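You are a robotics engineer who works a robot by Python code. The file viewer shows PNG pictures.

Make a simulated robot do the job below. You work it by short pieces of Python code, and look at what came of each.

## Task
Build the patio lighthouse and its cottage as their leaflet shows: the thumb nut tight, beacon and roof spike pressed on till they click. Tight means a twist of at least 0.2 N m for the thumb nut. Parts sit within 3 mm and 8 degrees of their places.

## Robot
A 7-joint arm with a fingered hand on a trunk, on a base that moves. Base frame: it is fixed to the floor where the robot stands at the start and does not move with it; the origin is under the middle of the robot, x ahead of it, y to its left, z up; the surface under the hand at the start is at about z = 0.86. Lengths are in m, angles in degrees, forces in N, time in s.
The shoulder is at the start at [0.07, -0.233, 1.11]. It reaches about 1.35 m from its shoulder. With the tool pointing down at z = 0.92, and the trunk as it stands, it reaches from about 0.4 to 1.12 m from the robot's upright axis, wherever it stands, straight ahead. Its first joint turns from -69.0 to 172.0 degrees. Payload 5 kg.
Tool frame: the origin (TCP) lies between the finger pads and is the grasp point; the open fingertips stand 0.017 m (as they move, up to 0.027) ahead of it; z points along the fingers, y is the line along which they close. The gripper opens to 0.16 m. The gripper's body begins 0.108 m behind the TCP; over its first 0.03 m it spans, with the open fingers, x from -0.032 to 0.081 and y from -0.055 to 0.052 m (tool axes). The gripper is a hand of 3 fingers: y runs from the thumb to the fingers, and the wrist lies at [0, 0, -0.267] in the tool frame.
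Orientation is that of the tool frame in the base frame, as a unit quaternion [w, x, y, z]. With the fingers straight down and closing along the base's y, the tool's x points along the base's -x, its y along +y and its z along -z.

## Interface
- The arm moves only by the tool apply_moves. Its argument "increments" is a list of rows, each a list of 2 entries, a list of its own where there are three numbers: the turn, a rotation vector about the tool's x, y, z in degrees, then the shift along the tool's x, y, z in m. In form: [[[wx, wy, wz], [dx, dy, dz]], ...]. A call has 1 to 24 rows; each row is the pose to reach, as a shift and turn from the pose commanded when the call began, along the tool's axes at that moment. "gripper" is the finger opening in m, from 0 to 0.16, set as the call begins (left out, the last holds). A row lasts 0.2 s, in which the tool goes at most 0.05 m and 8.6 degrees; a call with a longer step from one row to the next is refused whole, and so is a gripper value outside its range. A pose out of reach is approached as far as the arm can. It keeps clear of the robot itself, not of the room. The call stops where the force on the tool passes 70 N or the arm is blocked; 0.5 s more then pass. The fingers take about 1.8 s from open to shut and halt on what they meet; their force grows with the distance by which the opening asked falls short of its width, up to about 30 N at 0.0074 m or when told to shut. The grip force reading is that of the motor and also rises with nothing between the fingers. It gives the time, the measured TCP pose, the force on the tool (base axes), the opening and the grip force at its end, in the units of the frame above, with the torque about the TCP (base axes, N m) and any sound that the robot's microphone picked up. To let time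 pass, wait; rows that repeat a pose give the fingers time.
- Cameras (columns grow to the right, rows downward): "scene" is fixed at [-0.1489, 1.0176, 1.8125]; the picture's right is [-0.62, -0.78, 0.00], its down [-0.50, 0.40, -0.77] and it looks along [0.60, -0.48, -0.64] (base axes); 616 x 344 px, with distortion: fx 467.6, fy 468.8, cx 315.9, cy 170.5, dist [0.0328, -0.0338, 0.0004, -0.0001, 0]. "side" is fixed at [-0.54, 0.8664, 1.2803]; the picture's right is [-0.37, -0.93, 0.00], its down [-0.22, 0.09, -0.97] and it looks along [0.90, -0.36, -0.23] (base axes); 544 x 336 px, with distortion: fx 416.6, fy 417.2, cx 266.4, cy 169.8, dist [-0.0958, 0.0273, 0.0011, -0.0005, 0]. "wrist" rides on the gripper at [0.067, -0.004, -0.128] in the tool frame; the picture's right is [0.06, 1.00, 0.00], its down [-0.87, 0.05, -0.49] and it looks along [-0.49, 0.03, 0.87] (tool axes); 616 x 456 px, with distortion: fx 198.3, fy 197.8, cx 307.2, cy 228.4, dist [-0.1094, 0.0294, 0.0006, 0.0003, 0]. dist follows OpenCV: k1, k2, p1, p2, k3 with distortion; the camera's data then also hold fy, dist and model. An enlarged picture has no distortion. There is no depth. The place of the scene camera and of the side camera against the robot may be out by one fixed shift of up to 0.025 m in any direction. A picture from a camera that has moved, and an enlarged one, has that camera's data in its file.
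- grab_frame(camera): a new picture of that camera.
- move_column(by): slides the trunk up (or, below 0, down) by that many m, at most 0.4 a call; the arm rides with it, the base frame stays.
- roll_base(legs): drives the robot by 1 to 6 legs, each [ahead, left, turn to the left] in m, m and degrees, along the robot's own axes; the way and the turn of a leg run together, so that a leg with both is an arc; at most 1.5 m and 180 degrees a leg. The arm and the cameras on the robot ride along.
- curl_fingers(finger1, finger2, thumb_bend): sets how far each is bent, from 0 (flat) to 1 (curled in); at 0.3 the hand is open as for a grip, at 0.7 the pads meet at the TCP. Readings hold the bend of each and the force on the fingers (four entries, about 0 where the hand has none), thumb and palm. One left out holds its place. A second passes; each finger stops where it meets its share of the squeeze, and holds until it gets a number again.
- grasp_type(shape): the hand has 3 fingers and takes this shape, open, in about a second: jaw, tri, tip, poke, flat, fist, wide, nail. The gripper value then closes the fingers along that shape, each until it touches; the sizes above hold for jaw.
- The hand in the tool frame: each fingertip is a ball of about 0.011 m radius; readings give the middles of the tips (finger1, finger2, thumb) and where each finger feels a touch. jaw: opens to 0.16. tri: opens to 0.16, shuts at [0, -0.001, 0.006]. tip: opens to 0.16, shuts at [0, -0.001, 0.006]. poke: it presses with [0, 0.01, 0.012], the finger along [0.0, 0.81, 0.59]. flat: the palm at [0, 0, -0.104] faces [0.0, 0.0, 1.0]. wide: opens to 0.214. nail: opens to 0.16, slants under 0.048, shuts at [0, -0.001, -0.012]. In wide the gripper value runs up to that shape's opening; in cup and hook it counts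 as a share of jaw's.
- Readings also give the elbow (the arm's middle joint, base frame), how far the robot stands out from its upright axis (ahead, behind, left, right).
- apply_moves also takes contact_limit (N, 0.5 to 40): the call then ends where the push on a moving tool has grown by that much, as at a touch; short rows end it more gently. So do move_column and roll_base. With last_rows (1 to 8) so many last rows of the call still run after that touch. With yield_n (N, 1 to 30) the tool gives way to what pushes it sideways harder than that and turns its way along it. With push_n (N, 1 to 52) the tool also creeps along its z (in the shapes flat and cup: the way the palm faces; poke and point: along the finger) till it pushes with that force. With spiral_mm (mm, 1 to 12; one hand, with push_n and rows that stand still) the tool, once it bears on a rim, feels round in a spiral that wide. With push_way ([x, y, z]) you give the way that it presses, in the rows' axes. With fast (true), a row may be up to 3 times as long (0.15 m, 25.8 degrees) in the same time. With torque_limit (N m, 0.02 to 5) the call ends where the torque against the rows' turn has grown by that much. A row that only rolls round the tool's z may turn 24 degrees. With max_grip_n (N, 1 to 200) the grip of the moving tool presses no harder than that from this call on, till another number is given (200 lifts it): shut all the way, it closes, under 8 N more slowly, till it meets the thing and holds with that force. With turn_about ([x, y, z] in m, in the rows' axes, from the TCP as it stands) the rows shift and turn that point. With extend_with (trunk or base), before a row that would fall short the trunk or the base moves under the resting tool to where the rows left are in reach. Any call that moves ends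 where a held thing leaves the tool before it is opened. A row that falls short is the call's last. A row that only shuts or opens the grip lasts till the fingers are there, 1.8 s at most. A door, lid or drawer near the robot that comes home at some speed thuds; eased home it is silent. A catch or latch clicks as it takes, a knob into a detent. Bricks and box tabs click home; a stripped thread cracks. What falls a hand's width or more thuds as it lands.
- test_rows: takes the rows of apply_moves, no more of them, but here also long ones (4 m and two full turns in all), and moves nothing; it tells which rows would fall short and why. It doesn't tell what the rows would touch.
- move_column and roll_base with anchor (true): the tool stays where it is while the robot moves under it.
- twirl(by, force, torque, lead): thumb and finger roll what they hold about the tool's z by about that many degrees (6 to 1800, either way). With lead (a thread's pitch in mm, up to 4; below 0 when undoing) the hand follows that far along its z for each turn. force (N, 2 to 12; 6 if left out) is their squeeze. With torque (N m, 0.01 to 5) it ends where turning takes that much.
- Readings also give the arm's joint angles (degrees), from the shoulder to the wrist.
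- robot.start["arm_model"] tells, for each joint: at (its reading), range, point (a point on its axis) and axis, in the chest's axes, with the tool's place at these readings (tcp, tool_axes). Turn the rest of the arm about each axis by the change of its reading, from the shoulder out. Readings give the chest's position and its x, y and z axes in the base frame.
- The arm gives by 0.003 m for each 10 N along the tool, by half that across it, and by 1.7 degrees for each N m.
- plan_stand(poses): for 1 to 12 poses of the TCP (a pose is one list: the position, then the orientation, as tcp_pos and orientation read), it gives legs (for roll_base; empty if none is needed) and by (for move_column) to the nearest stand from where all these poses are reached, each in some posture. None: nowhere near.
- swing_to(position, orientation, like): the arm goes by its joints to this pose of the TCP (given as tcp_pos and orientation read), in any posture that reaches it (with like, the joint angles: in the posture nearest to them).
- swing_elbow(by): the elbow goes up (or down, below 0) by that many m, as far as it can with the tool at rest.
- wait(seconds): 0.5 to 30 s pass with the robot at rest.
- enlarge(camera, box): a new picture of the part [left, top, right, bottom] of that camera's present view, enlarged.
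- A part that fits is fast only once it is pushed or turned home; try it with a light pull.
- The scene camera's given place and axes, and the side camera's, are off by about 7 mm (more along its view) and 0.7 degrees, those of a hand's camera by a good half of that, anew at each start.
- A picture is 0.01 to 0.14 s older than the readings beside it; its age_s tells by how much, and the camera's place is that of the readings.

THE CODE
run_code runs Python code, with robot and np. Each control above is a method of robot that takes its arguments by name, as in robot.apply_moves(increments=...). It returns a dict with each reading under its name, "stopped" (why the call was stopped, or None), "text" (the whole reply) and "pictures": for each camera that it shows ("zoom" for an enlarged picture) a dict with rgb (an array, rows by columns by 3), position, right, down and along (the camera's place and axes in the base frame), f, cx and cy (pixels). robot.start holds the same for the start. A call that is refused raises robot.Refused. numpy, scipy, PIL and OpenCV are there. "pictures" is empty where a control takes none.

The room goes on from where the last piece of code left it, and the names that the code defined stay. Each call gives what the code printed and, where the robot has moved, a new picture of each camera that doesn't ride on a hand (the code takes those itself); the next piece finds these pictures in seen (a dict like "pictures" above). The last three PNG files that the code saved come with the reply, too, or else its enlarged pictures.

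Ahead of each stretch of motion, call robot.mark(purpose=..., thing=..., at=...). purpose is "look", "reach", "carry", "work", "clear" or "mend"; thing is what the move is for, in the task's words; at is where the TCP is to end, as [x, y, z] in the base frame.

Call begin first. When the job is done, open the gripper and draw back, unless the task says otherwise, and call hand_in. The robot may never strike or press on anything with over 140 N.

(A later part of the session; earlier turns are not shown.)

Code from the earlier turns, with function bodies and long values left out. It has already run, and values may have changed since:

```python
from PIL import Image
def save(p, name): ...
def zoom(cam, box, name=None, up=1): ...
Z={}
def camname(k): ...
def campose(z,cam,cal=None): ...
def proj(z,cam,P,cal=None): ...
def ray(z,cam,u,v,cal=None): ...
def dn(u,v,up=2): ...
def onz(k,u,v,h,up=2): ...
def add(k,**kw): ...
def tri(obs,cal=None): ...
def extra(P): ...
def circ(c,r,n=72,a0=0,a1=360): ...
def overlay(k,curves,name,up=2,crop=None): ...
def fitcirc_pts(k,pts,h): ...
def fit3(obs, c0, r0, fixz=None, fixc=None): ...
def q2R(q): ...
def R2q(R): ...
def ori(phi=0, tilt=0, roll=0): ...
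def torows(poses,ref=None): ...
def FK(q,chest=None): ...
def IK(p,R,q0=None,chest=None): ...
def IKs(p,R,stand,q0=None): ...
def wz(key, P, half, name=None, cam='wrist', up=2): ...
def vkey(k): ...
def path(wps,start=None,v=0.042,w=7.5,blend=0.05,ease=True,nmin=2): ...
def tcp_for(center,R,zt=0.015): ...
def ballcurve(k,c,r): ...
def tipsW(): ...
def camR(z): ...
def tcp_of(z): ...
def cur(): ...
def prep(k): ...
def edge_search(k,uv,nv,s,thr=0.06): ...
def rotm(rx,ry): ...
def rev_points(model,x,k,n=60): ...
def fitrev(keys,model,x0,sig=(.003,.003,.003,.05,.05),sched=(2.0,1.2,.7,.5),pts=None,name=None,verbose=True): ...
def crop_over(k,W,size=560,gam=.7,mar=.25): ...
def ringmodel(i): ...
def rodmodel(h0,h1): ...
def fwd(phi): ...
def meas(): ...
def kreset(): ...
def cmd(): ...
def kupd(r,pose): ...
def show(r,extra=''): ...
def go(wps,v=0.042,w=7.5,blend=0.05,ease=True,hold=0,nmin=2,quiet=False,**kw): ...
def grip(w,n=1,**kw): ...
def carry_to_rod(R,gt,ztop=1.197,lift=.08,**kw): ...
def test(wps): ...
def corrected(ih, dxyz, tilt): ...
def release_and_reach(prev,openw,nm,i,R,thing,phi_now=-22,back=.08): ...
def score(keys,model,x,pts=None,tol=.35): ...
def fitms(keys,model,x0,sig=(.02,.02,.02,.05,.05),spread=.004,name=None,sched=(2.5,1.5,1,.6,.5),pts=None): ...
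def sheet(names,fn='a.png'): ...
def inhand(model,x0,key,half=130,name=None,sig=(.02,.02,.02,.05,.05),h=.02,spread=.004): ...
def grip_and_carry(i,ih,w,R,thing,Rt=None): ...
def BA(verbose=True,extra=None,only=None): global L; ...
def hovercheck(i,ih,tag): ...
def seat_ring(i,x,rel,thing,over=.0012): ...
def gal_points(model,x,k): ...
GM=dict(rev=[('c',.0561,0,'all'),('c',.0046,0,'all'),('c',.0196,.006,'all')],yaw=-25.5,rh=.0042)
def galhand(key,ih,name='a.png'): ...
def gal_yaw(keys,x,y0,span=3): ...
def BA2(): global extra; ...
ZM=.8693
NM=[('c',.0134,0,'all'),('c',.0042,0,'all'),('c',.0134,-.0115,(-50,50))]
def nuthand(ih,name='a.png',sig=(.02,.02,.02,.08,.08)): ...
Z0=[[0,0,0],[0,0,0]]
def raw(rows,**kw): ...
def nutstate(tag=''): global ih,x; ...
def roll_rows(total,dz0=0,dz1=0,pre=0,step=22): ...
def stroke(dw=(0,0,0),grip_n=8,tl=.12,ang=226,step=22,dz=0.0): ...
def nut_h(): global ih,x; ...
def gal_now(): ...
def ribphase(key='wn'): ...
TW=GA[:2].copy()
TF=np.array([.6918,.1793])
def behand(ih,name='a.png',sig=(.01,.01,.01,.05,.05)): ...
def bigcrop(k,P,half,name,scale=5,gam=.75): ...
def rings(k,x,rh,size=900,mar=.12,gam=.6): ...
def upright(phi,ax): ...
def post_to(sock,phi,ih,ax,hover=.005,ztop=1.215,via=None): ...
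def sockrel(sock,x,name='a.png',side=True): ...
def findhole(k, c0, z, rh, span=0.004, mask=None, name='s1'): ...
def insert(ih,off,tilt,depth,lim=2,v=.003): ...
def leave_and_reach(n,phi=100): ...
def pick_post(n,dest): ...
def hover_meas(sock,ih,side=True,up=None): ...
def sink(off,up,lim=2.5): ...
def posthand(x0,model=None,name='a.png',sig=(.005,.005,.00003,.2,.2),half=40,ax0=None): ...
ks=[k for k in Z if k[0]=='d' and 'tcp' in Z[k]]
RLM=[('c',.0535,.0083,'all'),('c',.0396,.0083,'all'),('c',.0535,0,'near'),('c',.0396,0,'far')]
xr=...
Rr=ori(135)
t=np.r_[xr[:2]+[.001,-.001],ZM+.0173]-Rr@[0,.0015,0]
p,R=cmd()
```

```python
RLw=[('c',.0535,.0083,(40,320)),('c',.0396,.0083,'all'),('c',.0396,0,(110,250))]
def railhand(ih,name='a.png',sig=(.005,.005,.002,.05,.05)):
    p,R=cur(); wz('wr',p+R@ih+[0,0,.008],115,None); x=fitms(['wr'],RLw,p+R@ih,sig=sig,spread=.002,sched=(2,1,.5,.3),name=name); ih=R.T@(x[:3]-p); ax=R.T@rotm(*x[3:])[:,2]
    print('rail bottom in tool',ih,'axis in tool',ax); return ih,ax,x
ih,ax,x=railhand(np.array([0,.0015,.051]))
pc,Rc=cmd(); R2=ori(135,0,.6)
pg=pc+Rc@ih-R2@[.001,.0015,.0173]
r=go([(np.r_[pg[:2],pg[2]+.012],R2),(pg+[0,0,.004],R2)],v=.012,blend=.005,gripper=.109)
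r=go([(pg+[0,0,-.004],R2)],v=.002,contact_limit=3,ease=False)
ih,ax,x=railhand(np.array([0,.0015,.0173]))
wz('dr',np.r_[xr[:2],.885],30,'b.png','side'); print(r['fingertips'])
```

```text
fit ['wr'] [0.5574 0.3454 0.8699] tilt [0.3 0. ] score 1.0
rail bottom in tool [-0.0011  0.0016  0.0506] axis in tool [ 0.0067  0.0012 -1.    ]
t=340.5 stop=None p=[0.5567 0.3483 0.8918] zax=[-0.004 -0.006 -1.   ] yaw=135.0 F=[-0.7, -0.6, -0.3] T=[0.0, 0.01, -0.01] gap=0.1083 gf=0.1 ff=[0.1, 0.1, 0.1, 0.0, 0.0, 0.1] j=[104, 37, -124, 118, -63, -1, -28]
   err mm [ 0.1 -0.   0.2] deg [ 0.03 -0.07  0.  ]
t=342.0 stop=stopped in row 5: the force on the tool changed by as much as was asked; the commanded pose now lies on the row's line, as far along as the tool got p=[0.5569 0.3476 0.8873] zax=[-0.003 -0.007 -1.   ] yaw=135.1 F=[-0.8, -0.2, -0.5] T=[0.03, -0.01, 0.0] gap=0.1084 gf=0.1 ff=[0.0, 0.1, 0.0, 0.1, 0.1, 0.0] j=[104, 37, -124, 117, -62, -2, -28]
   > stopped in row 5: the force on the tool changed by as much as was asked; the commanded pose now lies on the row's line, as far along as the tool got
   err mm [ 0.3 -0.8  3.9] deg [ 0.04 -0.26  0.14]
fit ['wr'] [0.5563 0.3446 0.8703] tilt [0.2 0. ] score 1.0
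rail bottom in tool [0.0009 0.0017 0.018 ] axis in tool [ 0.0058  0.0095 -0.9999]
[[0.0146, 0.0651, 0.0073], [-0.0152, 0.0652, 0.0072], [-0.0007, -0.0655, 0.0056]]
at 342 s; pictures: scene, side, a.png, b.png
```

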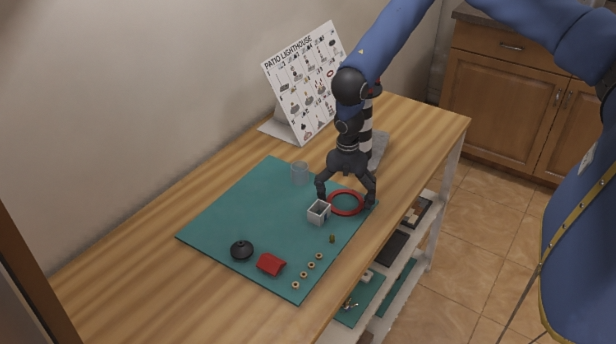

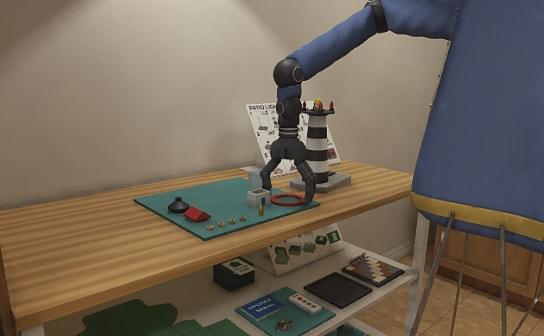

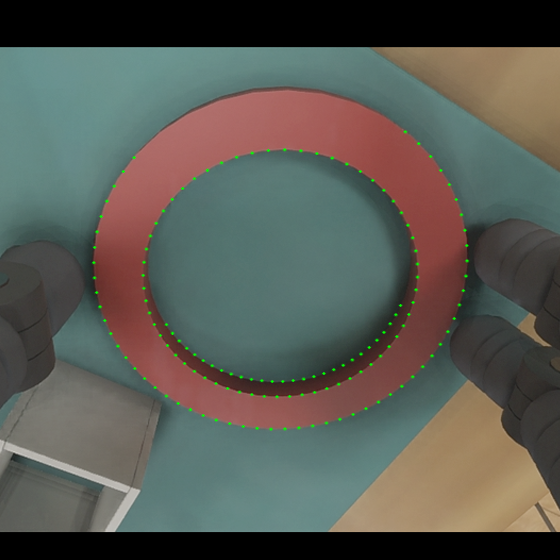

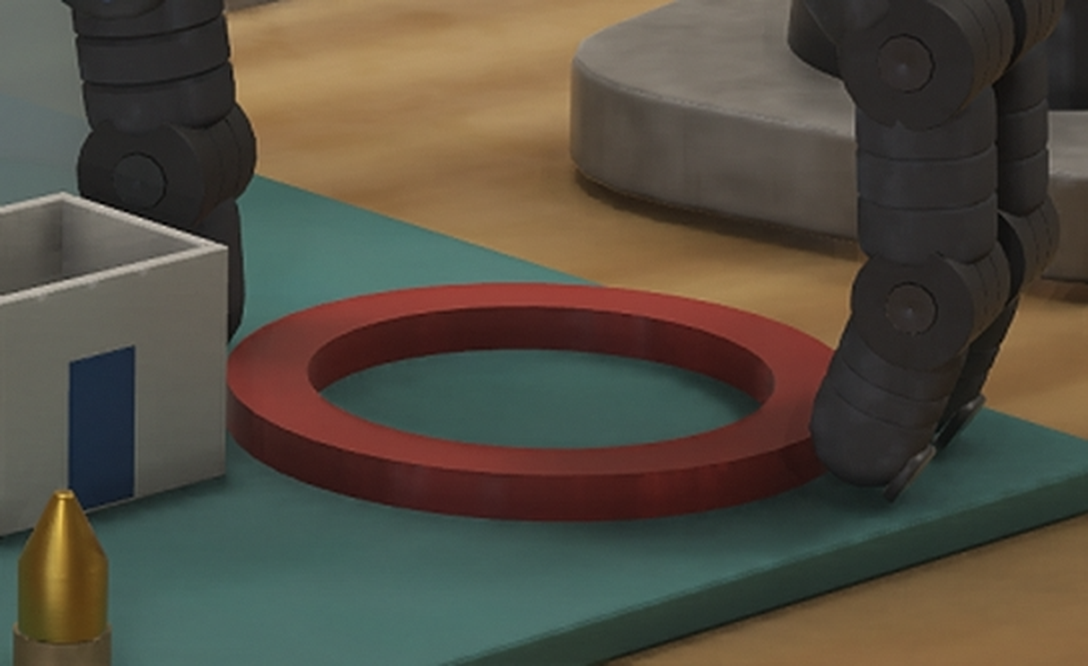

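```python
r=raw([Z0]*3,push_n=10); print(r['fingertips'])
ih,ax,x=railhand(np.array([0,.0015,.0173]))
wz('dr',np.r_[xr[:2]+.063*fwd(225)[:2],.88],12,'b.png','side'); wz('sr',np.r_[xr[:2]-.063*fwd(225)[:2],.88],14,'c.png','scene');
```

```text
t=342.9 stop=None p=[0.5567 0.3485 0.8867] zax=[-0.007 -0.006 -1.   ] yaw=135.1 F=[0.1, -0.13, 7.47] T=[-0.06, 0.0, -0.01] gap=0.1097 gf=0.0 ff=[4.0, 1.5, 0.1, 0.0, 4.5, 0.2] j=[104, 37, -124, 117, -62, -2, -29]
   > touch: [[0.015, 0.0688, 0.0182], [-0.0154, 0.0687, 0.0183], [-0.0002, -0.0744, 0.017]]
[[0.0146, 0.0651, 0.0073], [-0.0147, 0.0645, 0.0062], [0.0004, -0.0667, 0.0055]]
fit ['wr'] [0.5565 0.3456 0.8688] tilt [0.3 0.1] score 0.99
rail bottom in tool [0.0014 0.0021 0.0173] axis in tool [ 0.0051  0.0118 -0.9999]
at 343 s; pictures: scene, side, a.png, b.png, c.png
```

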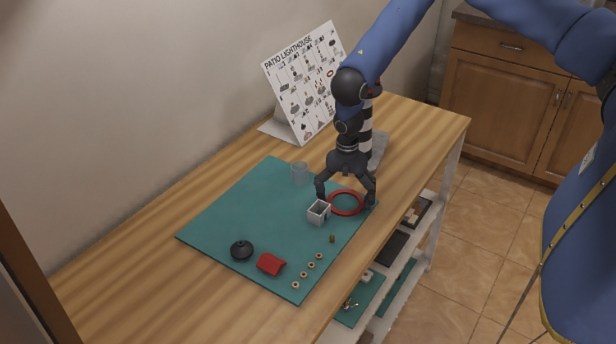

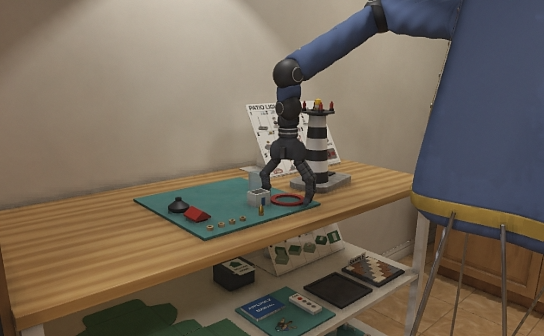

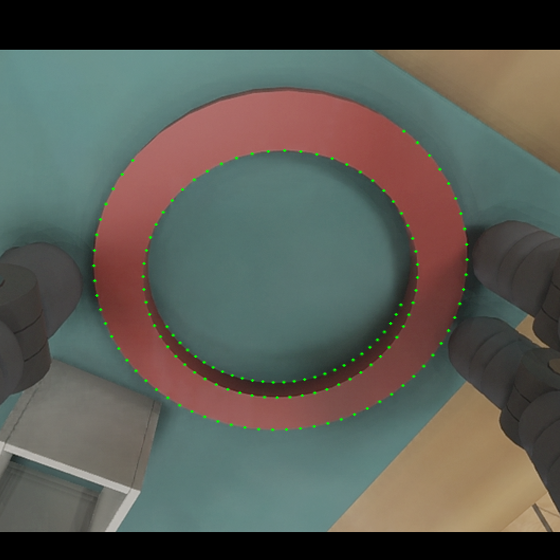

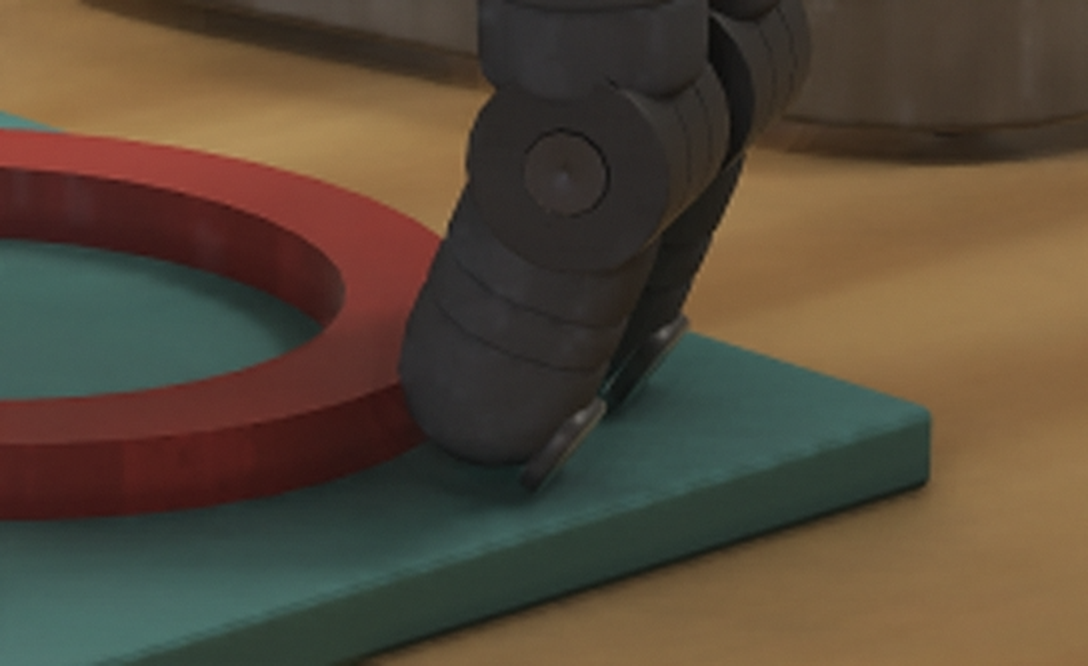

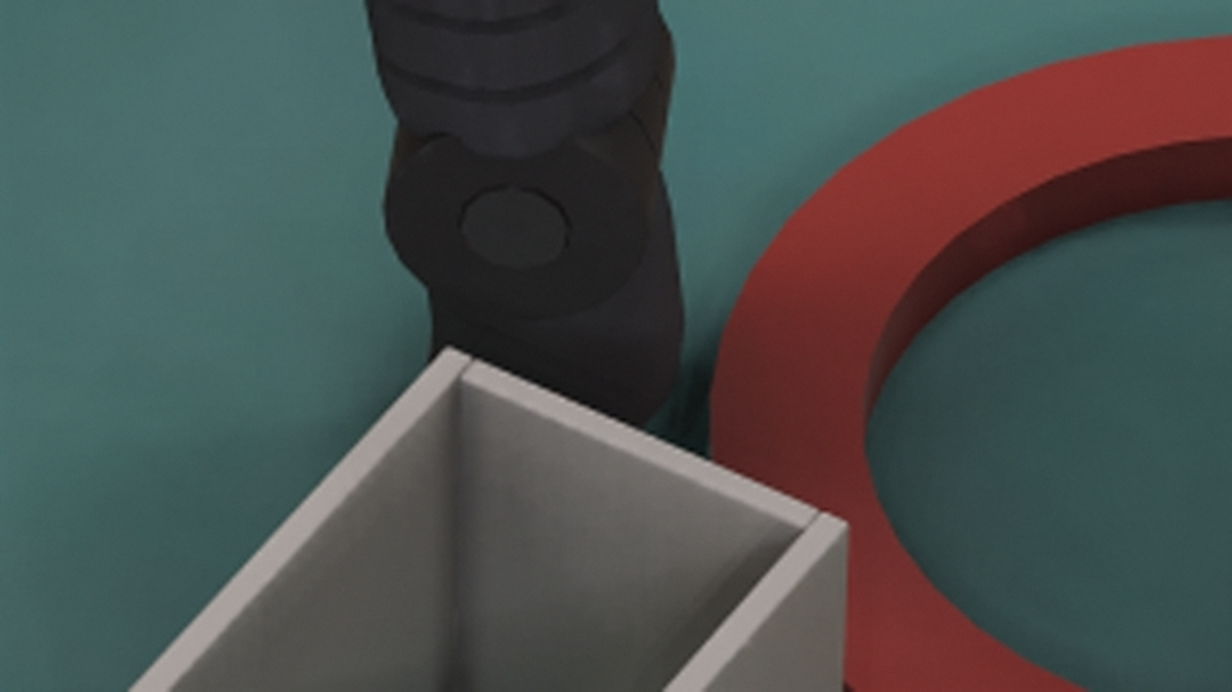

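```python
r=raw([Z0]*3,gripper=0.098,push_n=6,max_grip_n=9); print(r['fingertips'])
ih,ax,x=railhand(np.array([0,.0015,.0173]))
wz('dr',np.r_[xr[:2]+.063*fwd(225)[:2],.88],12,'b.png','side'); wz('sr',np.r_[xr[:2]-.063*fwd(225)[:2],.88],14,'c.png','scene');
```

```text
t=344.0 stop=None p=[0.5567 0.3484 0.8869] zax=[-0.007 -0.007 -1.   ] yaw=135.1 F=[-0.09, 0.2, 6.96] T=[0.0, 0.04, 0.04] gap=0.1 gf=5.1 ff=[3.3, 3.4, 0.0, 0.1, 6.2, 0.1] j=[104, 37, -124, 117, -62, -2, -29]
   > touch: [[0.0137, 0.0569, 0.0142], [-0.0137, 0.0562, 0.0131], [0.0013, -0.0566, 0.0106]]
[[0.0155, 0.0598, 0.0053], [-0.0154, 0.0593, 0.0059], [0.0008, -0.0624, 0.0044]]
fit ['wr'] [0.5572 0.346  0.8687] tilt [0.2 0.1] score 0.94
rail bottom in tool [0.0015 0.0012 0.0176] axis in tool [ 0.0043  0.0108 -0.9999]
at 344 s; pictures: scene, side, a.png, b.png, c.png
```

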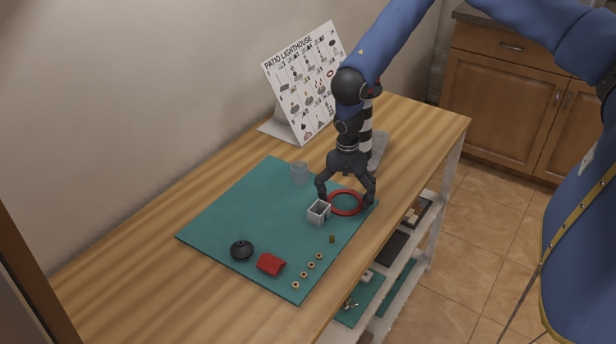

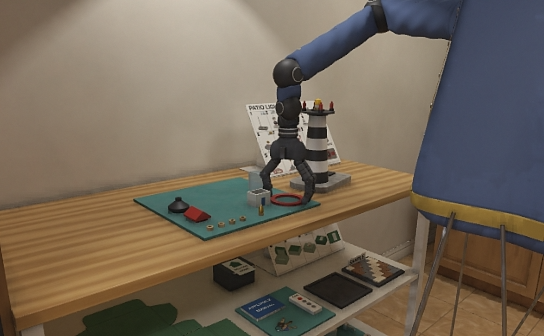

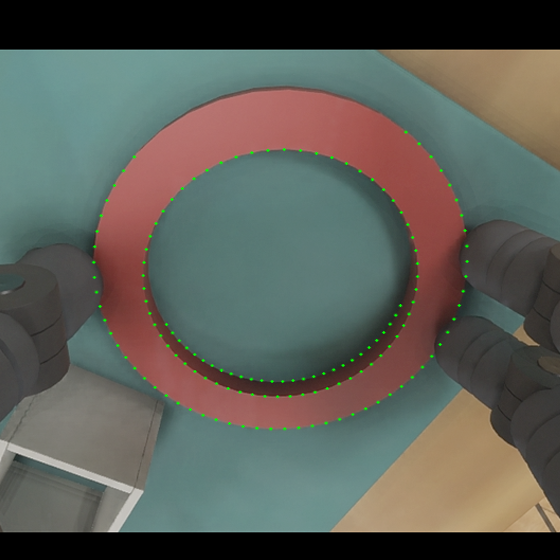

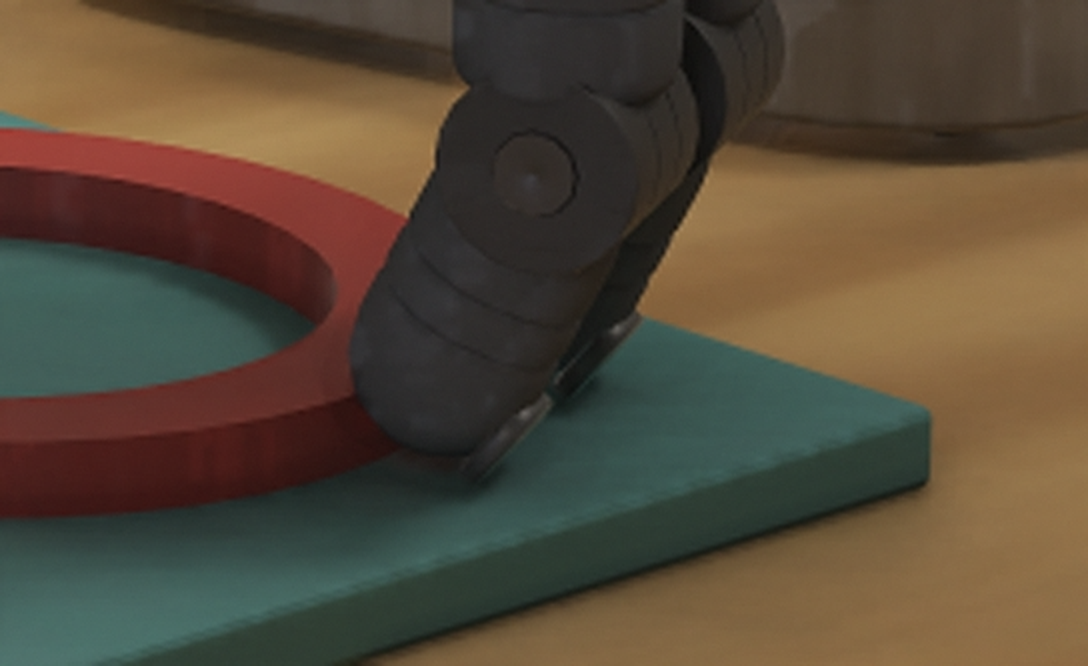

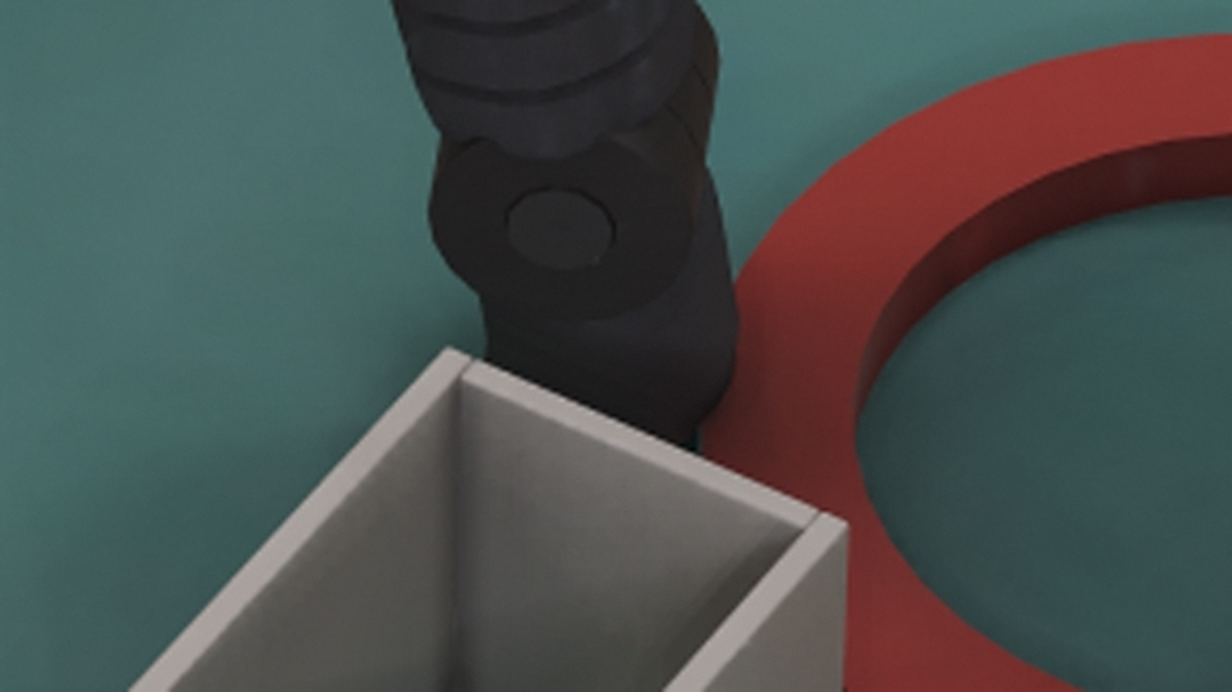

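```python
p,R=cmd()
robot.mark(purpose='carry',thing='rail',at=[float(TW[0]),float(TW[1]),1.172])
r=go([(p+[0,0,.014],R)],v=.004); print(r['fingertips'])
ih,ax,x=railhand(ih)
wz('dr',np.r_[xr[:2],.89],26,'b.png','side');
```

```text
t=345.6 stop=stopped in row 6: the held thing left the tool; the commanded pose is now the measured one p=[0.5572 0.3471 0.8966] zax=[-0.008 -0.008 -1.   ] yaw=135.2 F=[-0.7, -0.1, 0.1] T=[0.01, 0.0, -0.02] gap=0.0963 gf=0.1 ff=[0.0, 0.0, 0.0, 0.0, 0.0, 0.0] j=[104, 38, -124, 118, -63, -1, -28]
   > stopped in row 6: the held thing left the tool; the commanded pose is now the measured one
   err mm [ 0.4 -1.4 -4.3] deg [-0.05  0.03  0.04]
[[0.0145, 0.0596, 0.0065], [-0.015, 0.0584, 0.0062], [-0.0009, -0.0612, 0.005]]
fit ['wr'] [0.5579 0.3439 0.8749] tilt [2.9 3.7] score 0.38
rail bottom in tool [0.0016 0.0013 0.0211] axis in tool [ 0.0813  0.0023 -0.9967]
at 346 s; pictures: scene, side, a.png, b.png
```

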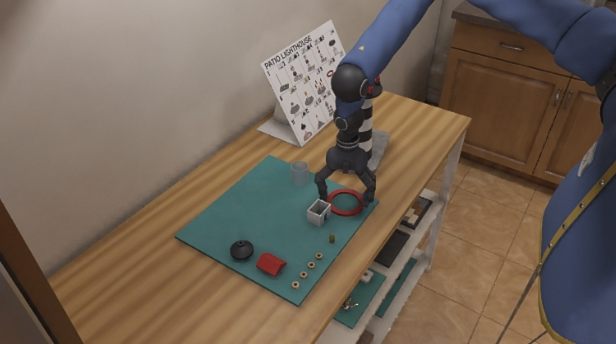

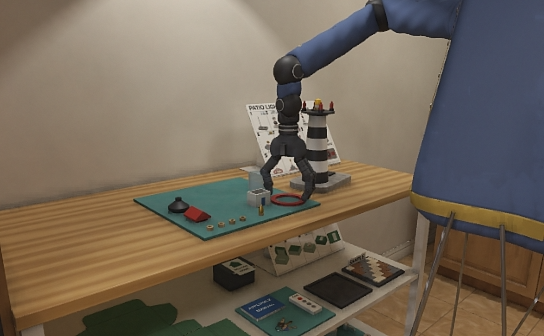

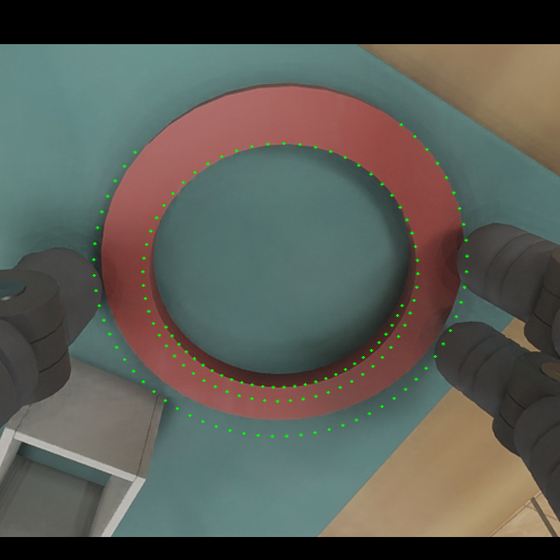

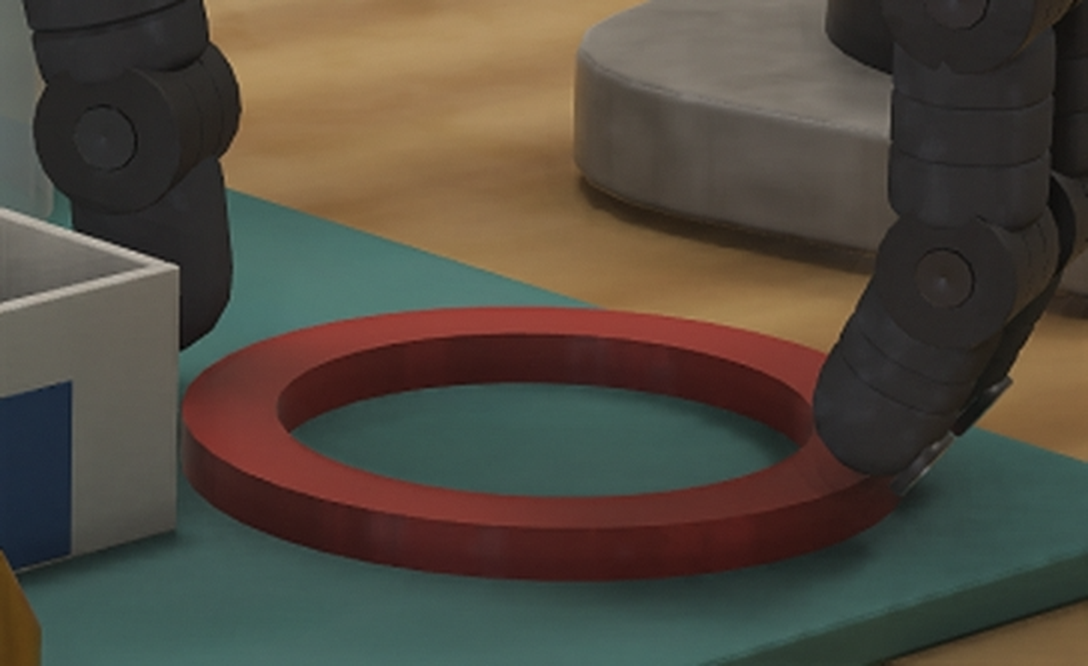

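```python
ih,ax,x=railhand(np.array([.001,.0013,.027]),name='a.png',sig=(.005,.005,.002,.01,.01))
g=robot.grab_frame(camera='wrist')['pictures']['wrist']; Z['wfull']=g
wz('wc',[0.53,0.29,ZM],150,'b.png'); wz('sc',[0.55,0.26,ZM],50,'c.png','scene'); print(cur()[0]-cmd()[0])
```

```text
fit ['wr'] [0.5571 0.3434 0.8695] tilt [0.3 0.1] score 0.99
rail bottom in tool [0.0014 0.0021 0.0265] axis in tool [ 0.0051  0.0134 -0.9999]
[ 0.0007 -0.0009 -0.0007]
at 346 s; pictures: a.png, b.png, c.png
```

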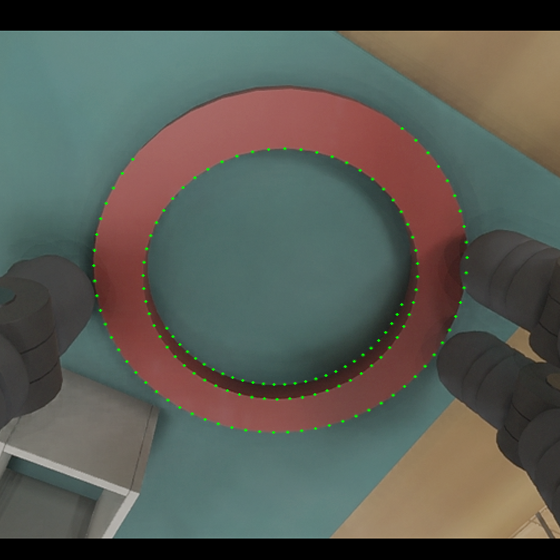

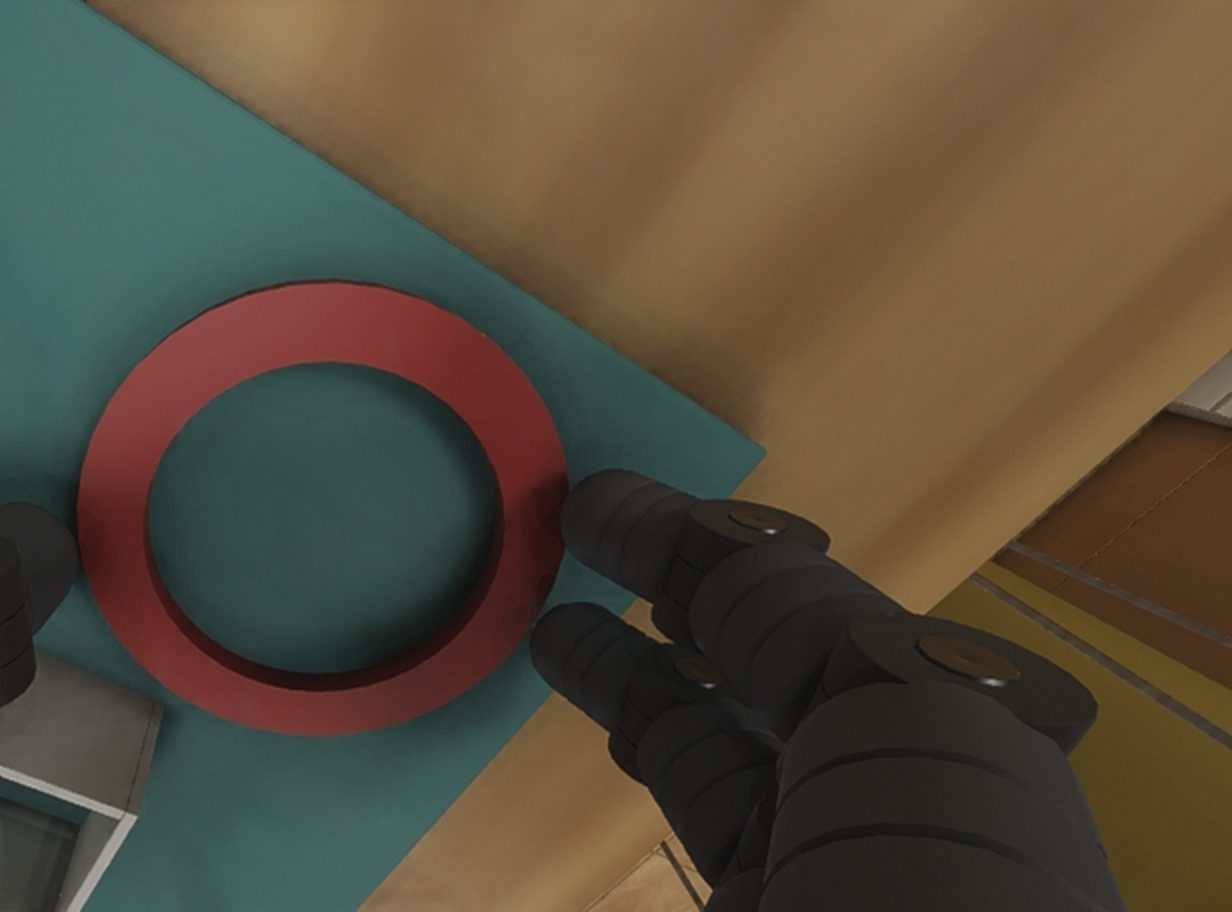

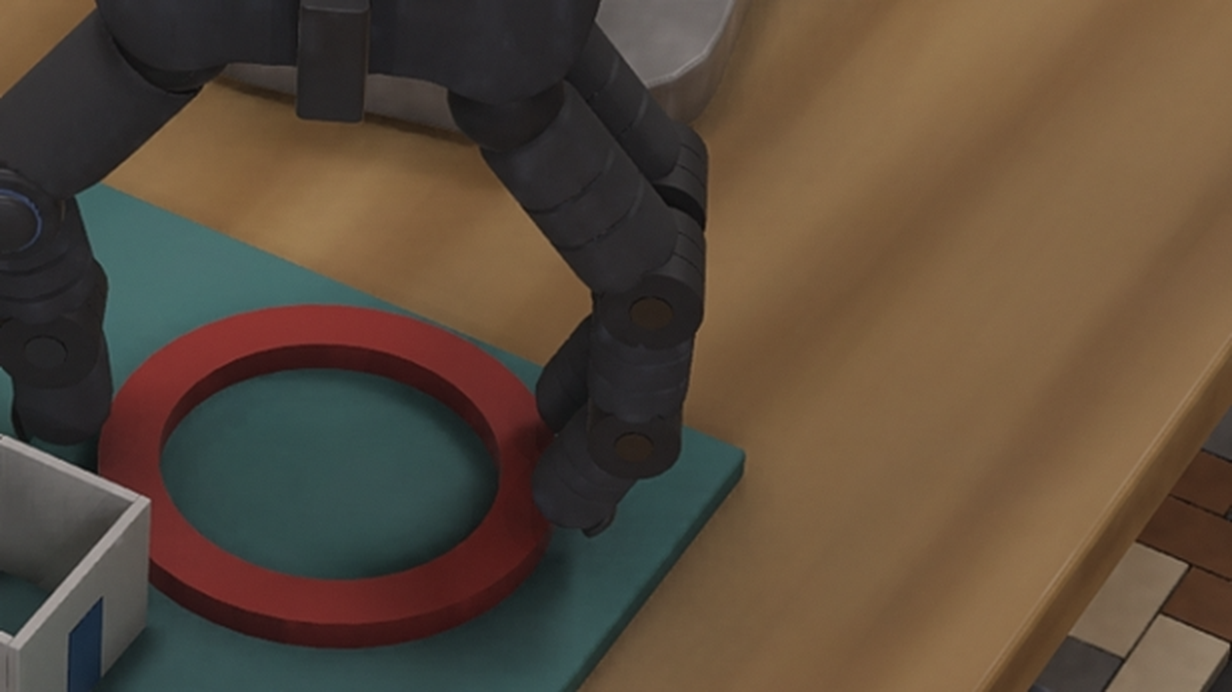

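```python
d=cur()[0]-cmd()[0]; zc=x[2]
C0=onz('wc',767,452,zc)-d; E1=onz('wc',88,2,zc)-d; E2=onz('wc',358,910,zc)-d
u=(E1-C0)/np.linalg.norm(E1-C0); v=(E2-C0)/np.linalg.norm(E2-C0); print(C0,np.degrees(np.arctan2(u[1],u[0])),np.degrees(np.arctan2(v[1],v[0])))
print('scene corner',onz('sc',745,450,ZM))
rc=x[:3]-d; print('rail uv',(rc-C0)@u,(rc-C0)@v)
cgoal=C0+.031*u+.031*v; print(cgoal,np.linalg.norm(cgoal-rc))
R3=ori(71.5,0,.6); pg=cgoal-R3@[.001,.0015,.018]
p,R=cmd(); test([(p+[0,0,-.009],R),(pg,R3)])
```

```text
[0.5062 0.2594 0.8702] 19.291674537505298 109.86369122190011
scene corner [0.505  0.2609 0.8693]
rail uv 0.0755446322591333 0.06284968631089026
[0.5249 0.2988 0.8702] 0.055454596743511206
every row is in reach
fingertips at the last pose, as now bent (base frame): [[0.466, 0.306, 0.882], [0.475, 0.334, 0.882], [0.584, 0.282, 0.882]]
at 346 s; pictures: scene, side
```

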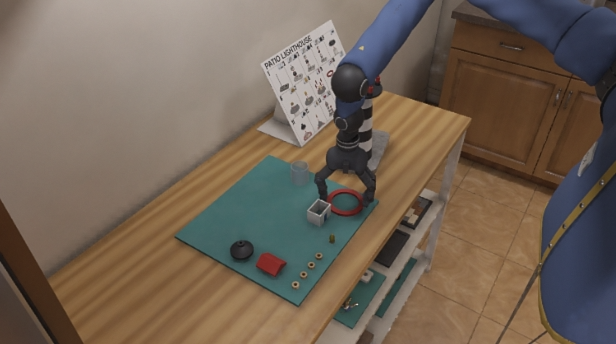

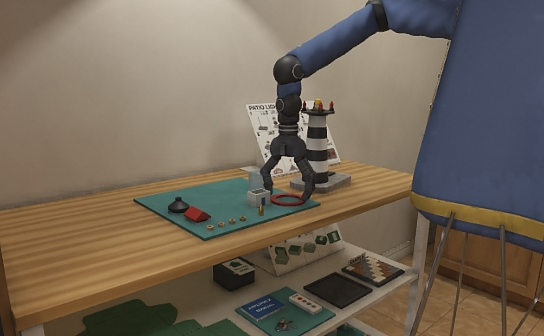

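```python
robot.mark(purpose='mend',thing='rail',at=[float(a) for a in pg])
p,R=cmd(); dz=ih[2]-.0183
p1=p+R@(ih-[.001,.0015,ih[2]])-[0,0,dz]
r=go([(p1,R)],v=.004,gripper=0.107,nmin=3)
r=grip(0.1012); print(r['fingertips'])
ih,ax,x=railhand(np.array([.001,.0015,.018]),name='a.png',sig=(.005,.005,.002,.01,.01))
```

```text
t=347.4 stop=None p=[0.5564 0.3476 0.8891] zax=[-0.007 -0.008 -1.   ] yaw=135.2 F=[-0.1, -0.1, -0.6] T=[-0.03, 0.0, -0.01] gap=0.1031 gf=0.1 ff=[0.0, 0.0, 0.0, 0.1, 0.0, 0.0] j=[104, 38, -124, 117, -63, -2, -29]
   err mm [-0.3  0.6  0.3] deg [ 0.   -0.02  0.  ]
t=348.1 stop=None p=[0.5569 0.3478 0.8887] zax=[-0.007 -0.008 -1.   ] yaw=135.2 F=[0.05, 0.28, 0.22] T=[0.01, 0.0, 0.02] gap=0.1027 gf=6.8 ff=[0.1, 0.0, 0.1, 0.0, 0.0, 0.0] j=[104, 38, -124, 117, -63, -2, -29]
[[0.0149, 0.0614, 0.006], [-0.0145, 0.0605, 0.0057], [-0.0004, -0.0633, 0.0055]]
fit ['wr'] [0.5572 0.3449 0.8697] tilt [0.2 0.1] score 0.98
rail bottom in tool [0.0014 0.0016 0.0188] axis in tool [ 0.0051  0.0126 -0.9999]
at 348 s; pictures: scene, side, a.png
```

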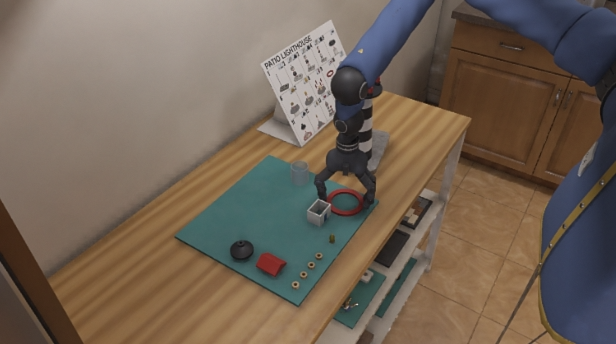

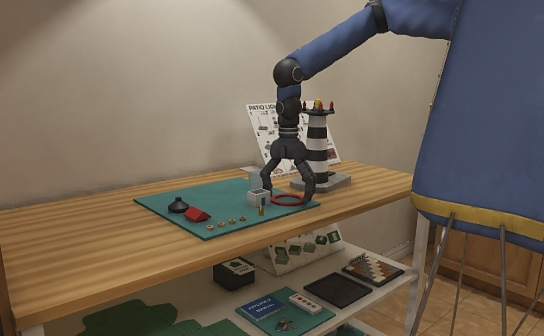

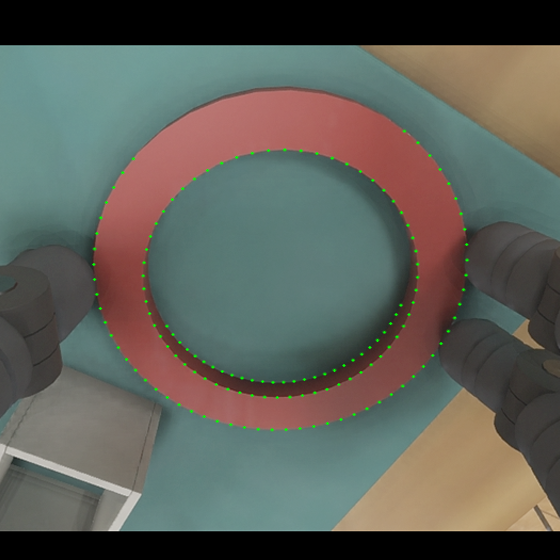

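```python
p,R=cmd(); ihc=np.array([.0012,.0016,.0183]); zt=p[2]-.0005
def pose_at(c,phi): 
    R=ori(phi,0,.6); t=c-R@ihc; t[2]=zt; return t,R
wps=[pose_at(rc+(cgoal-rc)*.5,127),pose_at(rc+(cgoal-rc)*.95,110),pose_at(cgoal,71.5)]
r=go(wps,v=.012,blend=.012); print(r['fingertips'])
ih,ax,x=railhand(np.array([.001,.0015,.018]),name='a.png',sig=(.005,.005,.002,.03,.03))
Image.fromarray(Z['wr']['rgb']).resize((1232,912),Image.LANCZOS).save('b.png'); wz('dr',cgoal+[0,0,.005],26,'c.png','side');
```

```text
t=350.9 stop=None p=[0.5268 0.3    0.888 ] zax=[-0.009  0.005 -1.   ] yaw=71.3 F=[-0.9, 0.3, 0.7] T=[0.0, 0.02, 0.01] gap=0.0994 gf=0.9 ff=[0.6, 0.8, 0.0, 0.0, 1.2, 0.0] j=[101, 44, -121, 124, -66, -6, 36]
   > touch: [[0.014, 0.0517, 0.0122], [-0.0129, 0.0509, 0.0117], [0.0009, -0.0535, 0.0105]]
   err mm [-0.1  0.2 -0.1] deg [ 0.02 -0.02 -0.06]
[[0.0143, 0.0609, 0.0069], [-0.0152, 0.0586, 0.0069], [0.0005, -0.0628, 0.0044]]
fit ['wr'] [0.5267 0.298  0.869 ] tilt [ 0.1 -0.2] score 0.96
rail bottom in tool [0.0017 0.0002 0.0191] axis in tool [ 0.0027  0.0122 -0.9999]
at 351 s; pictures: scene, side, a.png, b.png, c.png
```

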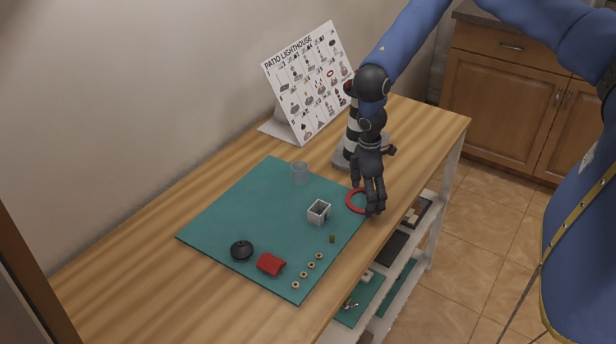

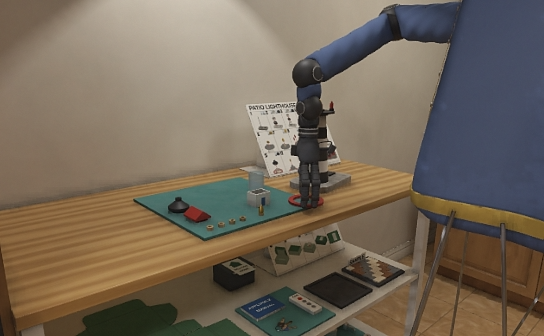

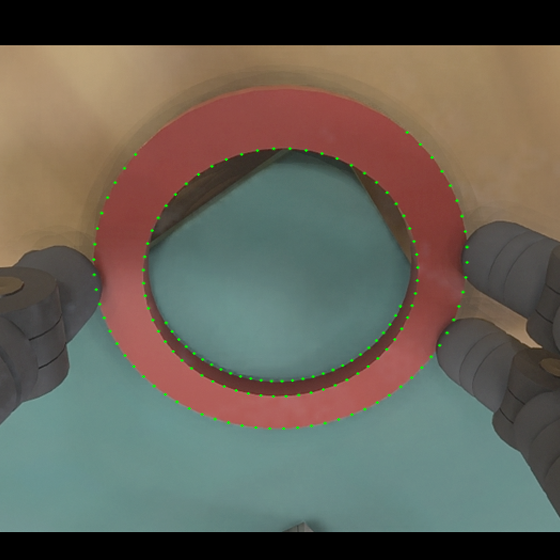

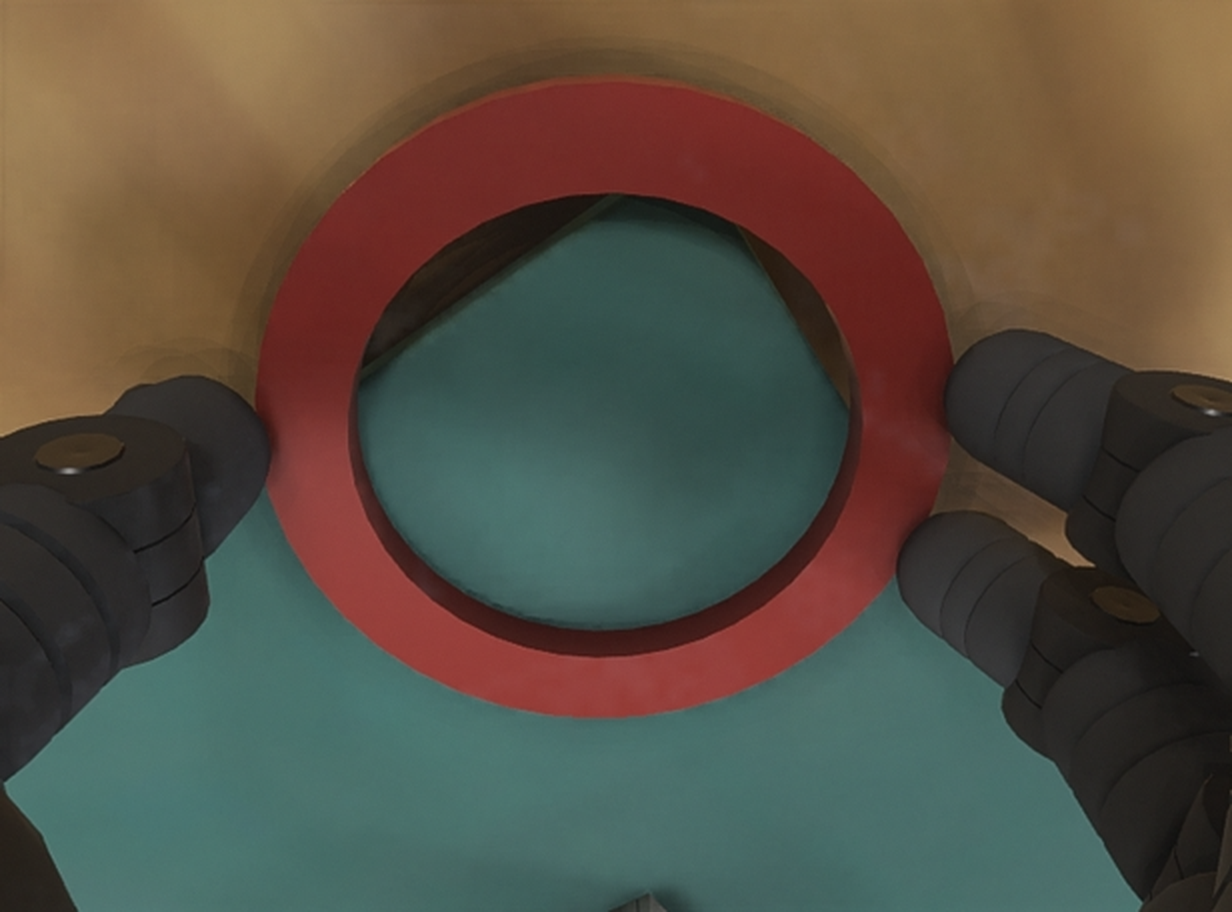

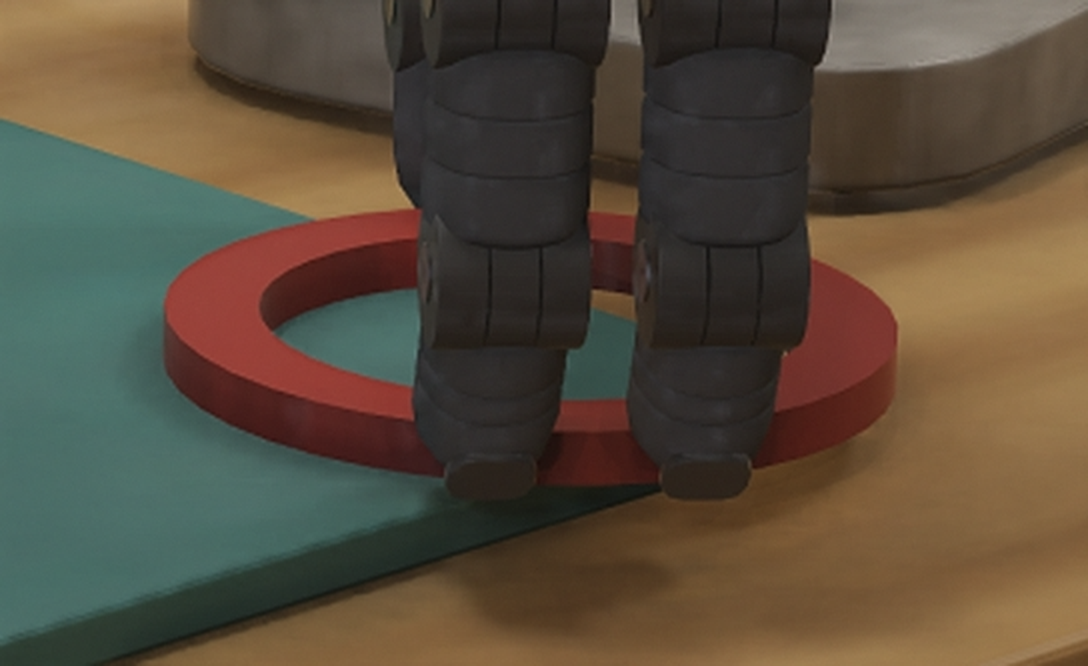

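```python
zc=x[2]; p,R=cur()
A1,A2=onz('wr',362,380,zc),onz('wr',620,197,zc); B1,B2=onz('wr',738,232,zc),onz('wr',1135,895,zc)
def dist(P,Q1,Q2):
    t=(Q2-Q1)[:2]; t/=np.linalg.norm(t); w=(P-Q1)[:2]; return abs(t[0]*w[1]-t[1]*w[0])*1000
print('rail centre from edges',dist(x[:3],A1,A2),dist(x[:3],B1,B2))
for n,q,Q in [('thumb',[.001,-.0645,.005],(A1,A2)),('f2',[-.014,.0615,.006],(B1,B2)),('f2 nail',[-.021,.066,.017],(B1,B2))]: print(n,dist(p+R@q,*Q))
p,R=cmd()
r=go([(p+[0,0,-.0005],R),(p+[0,0,-.0065],R)],v=.0015,gripper=0.106,contact_limit=3,blend=.0001); print(r['fingertips'])
ih,ax,x=railhand(np.array([.001,.0005,.013]),name='a.png',sig=(.005,.005,.002,.03,.03))
wz('dr',cgoal+[0,0,.005],26,'c.png','side');
```

```text
rail centre from edges 29.396183038654996 34.126000965698786
thumb 10.457380281834807
f2 4.661271572572873
f2 nail 4.017843223393737
t=353.1 stop=None p=[0.527  0.2998 0.8815] zax=[-0.012  0.006 -1.   ] yaw=71.4 F=[-0.1, -0.3, 1.1] T=[0.02, 0.07, 0.04] gap=0.1053 gf=0.0 ff=[0.0, 1.1, 0.1, 0.0, 0.1, 0.1] j=[100, 44, -121, 123, -65, -6, 35]
   > touch: [-, [-0.0195, 0.0587, 0.0146], -]
   err mm [ 0.   0.1 -0.1] deg [ 0.03  0.03 -0.01]
[[0.0145, 0.0622, 0.0059], [-0.0152, 0.0642, 0.0067], [0.0001, -0.0656, 0.0051]]
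fit ['wr'] [0.5267 0.2973 0.8696] tilt [ 0.2 -0.1] score 0.99
rail bottom in tool [0.0021 0.0002 0.0126] axis in tool [ 0.0018  0.0135 -0.9999]
at 353 s; pictures: scene, side, a.png, c.png
```

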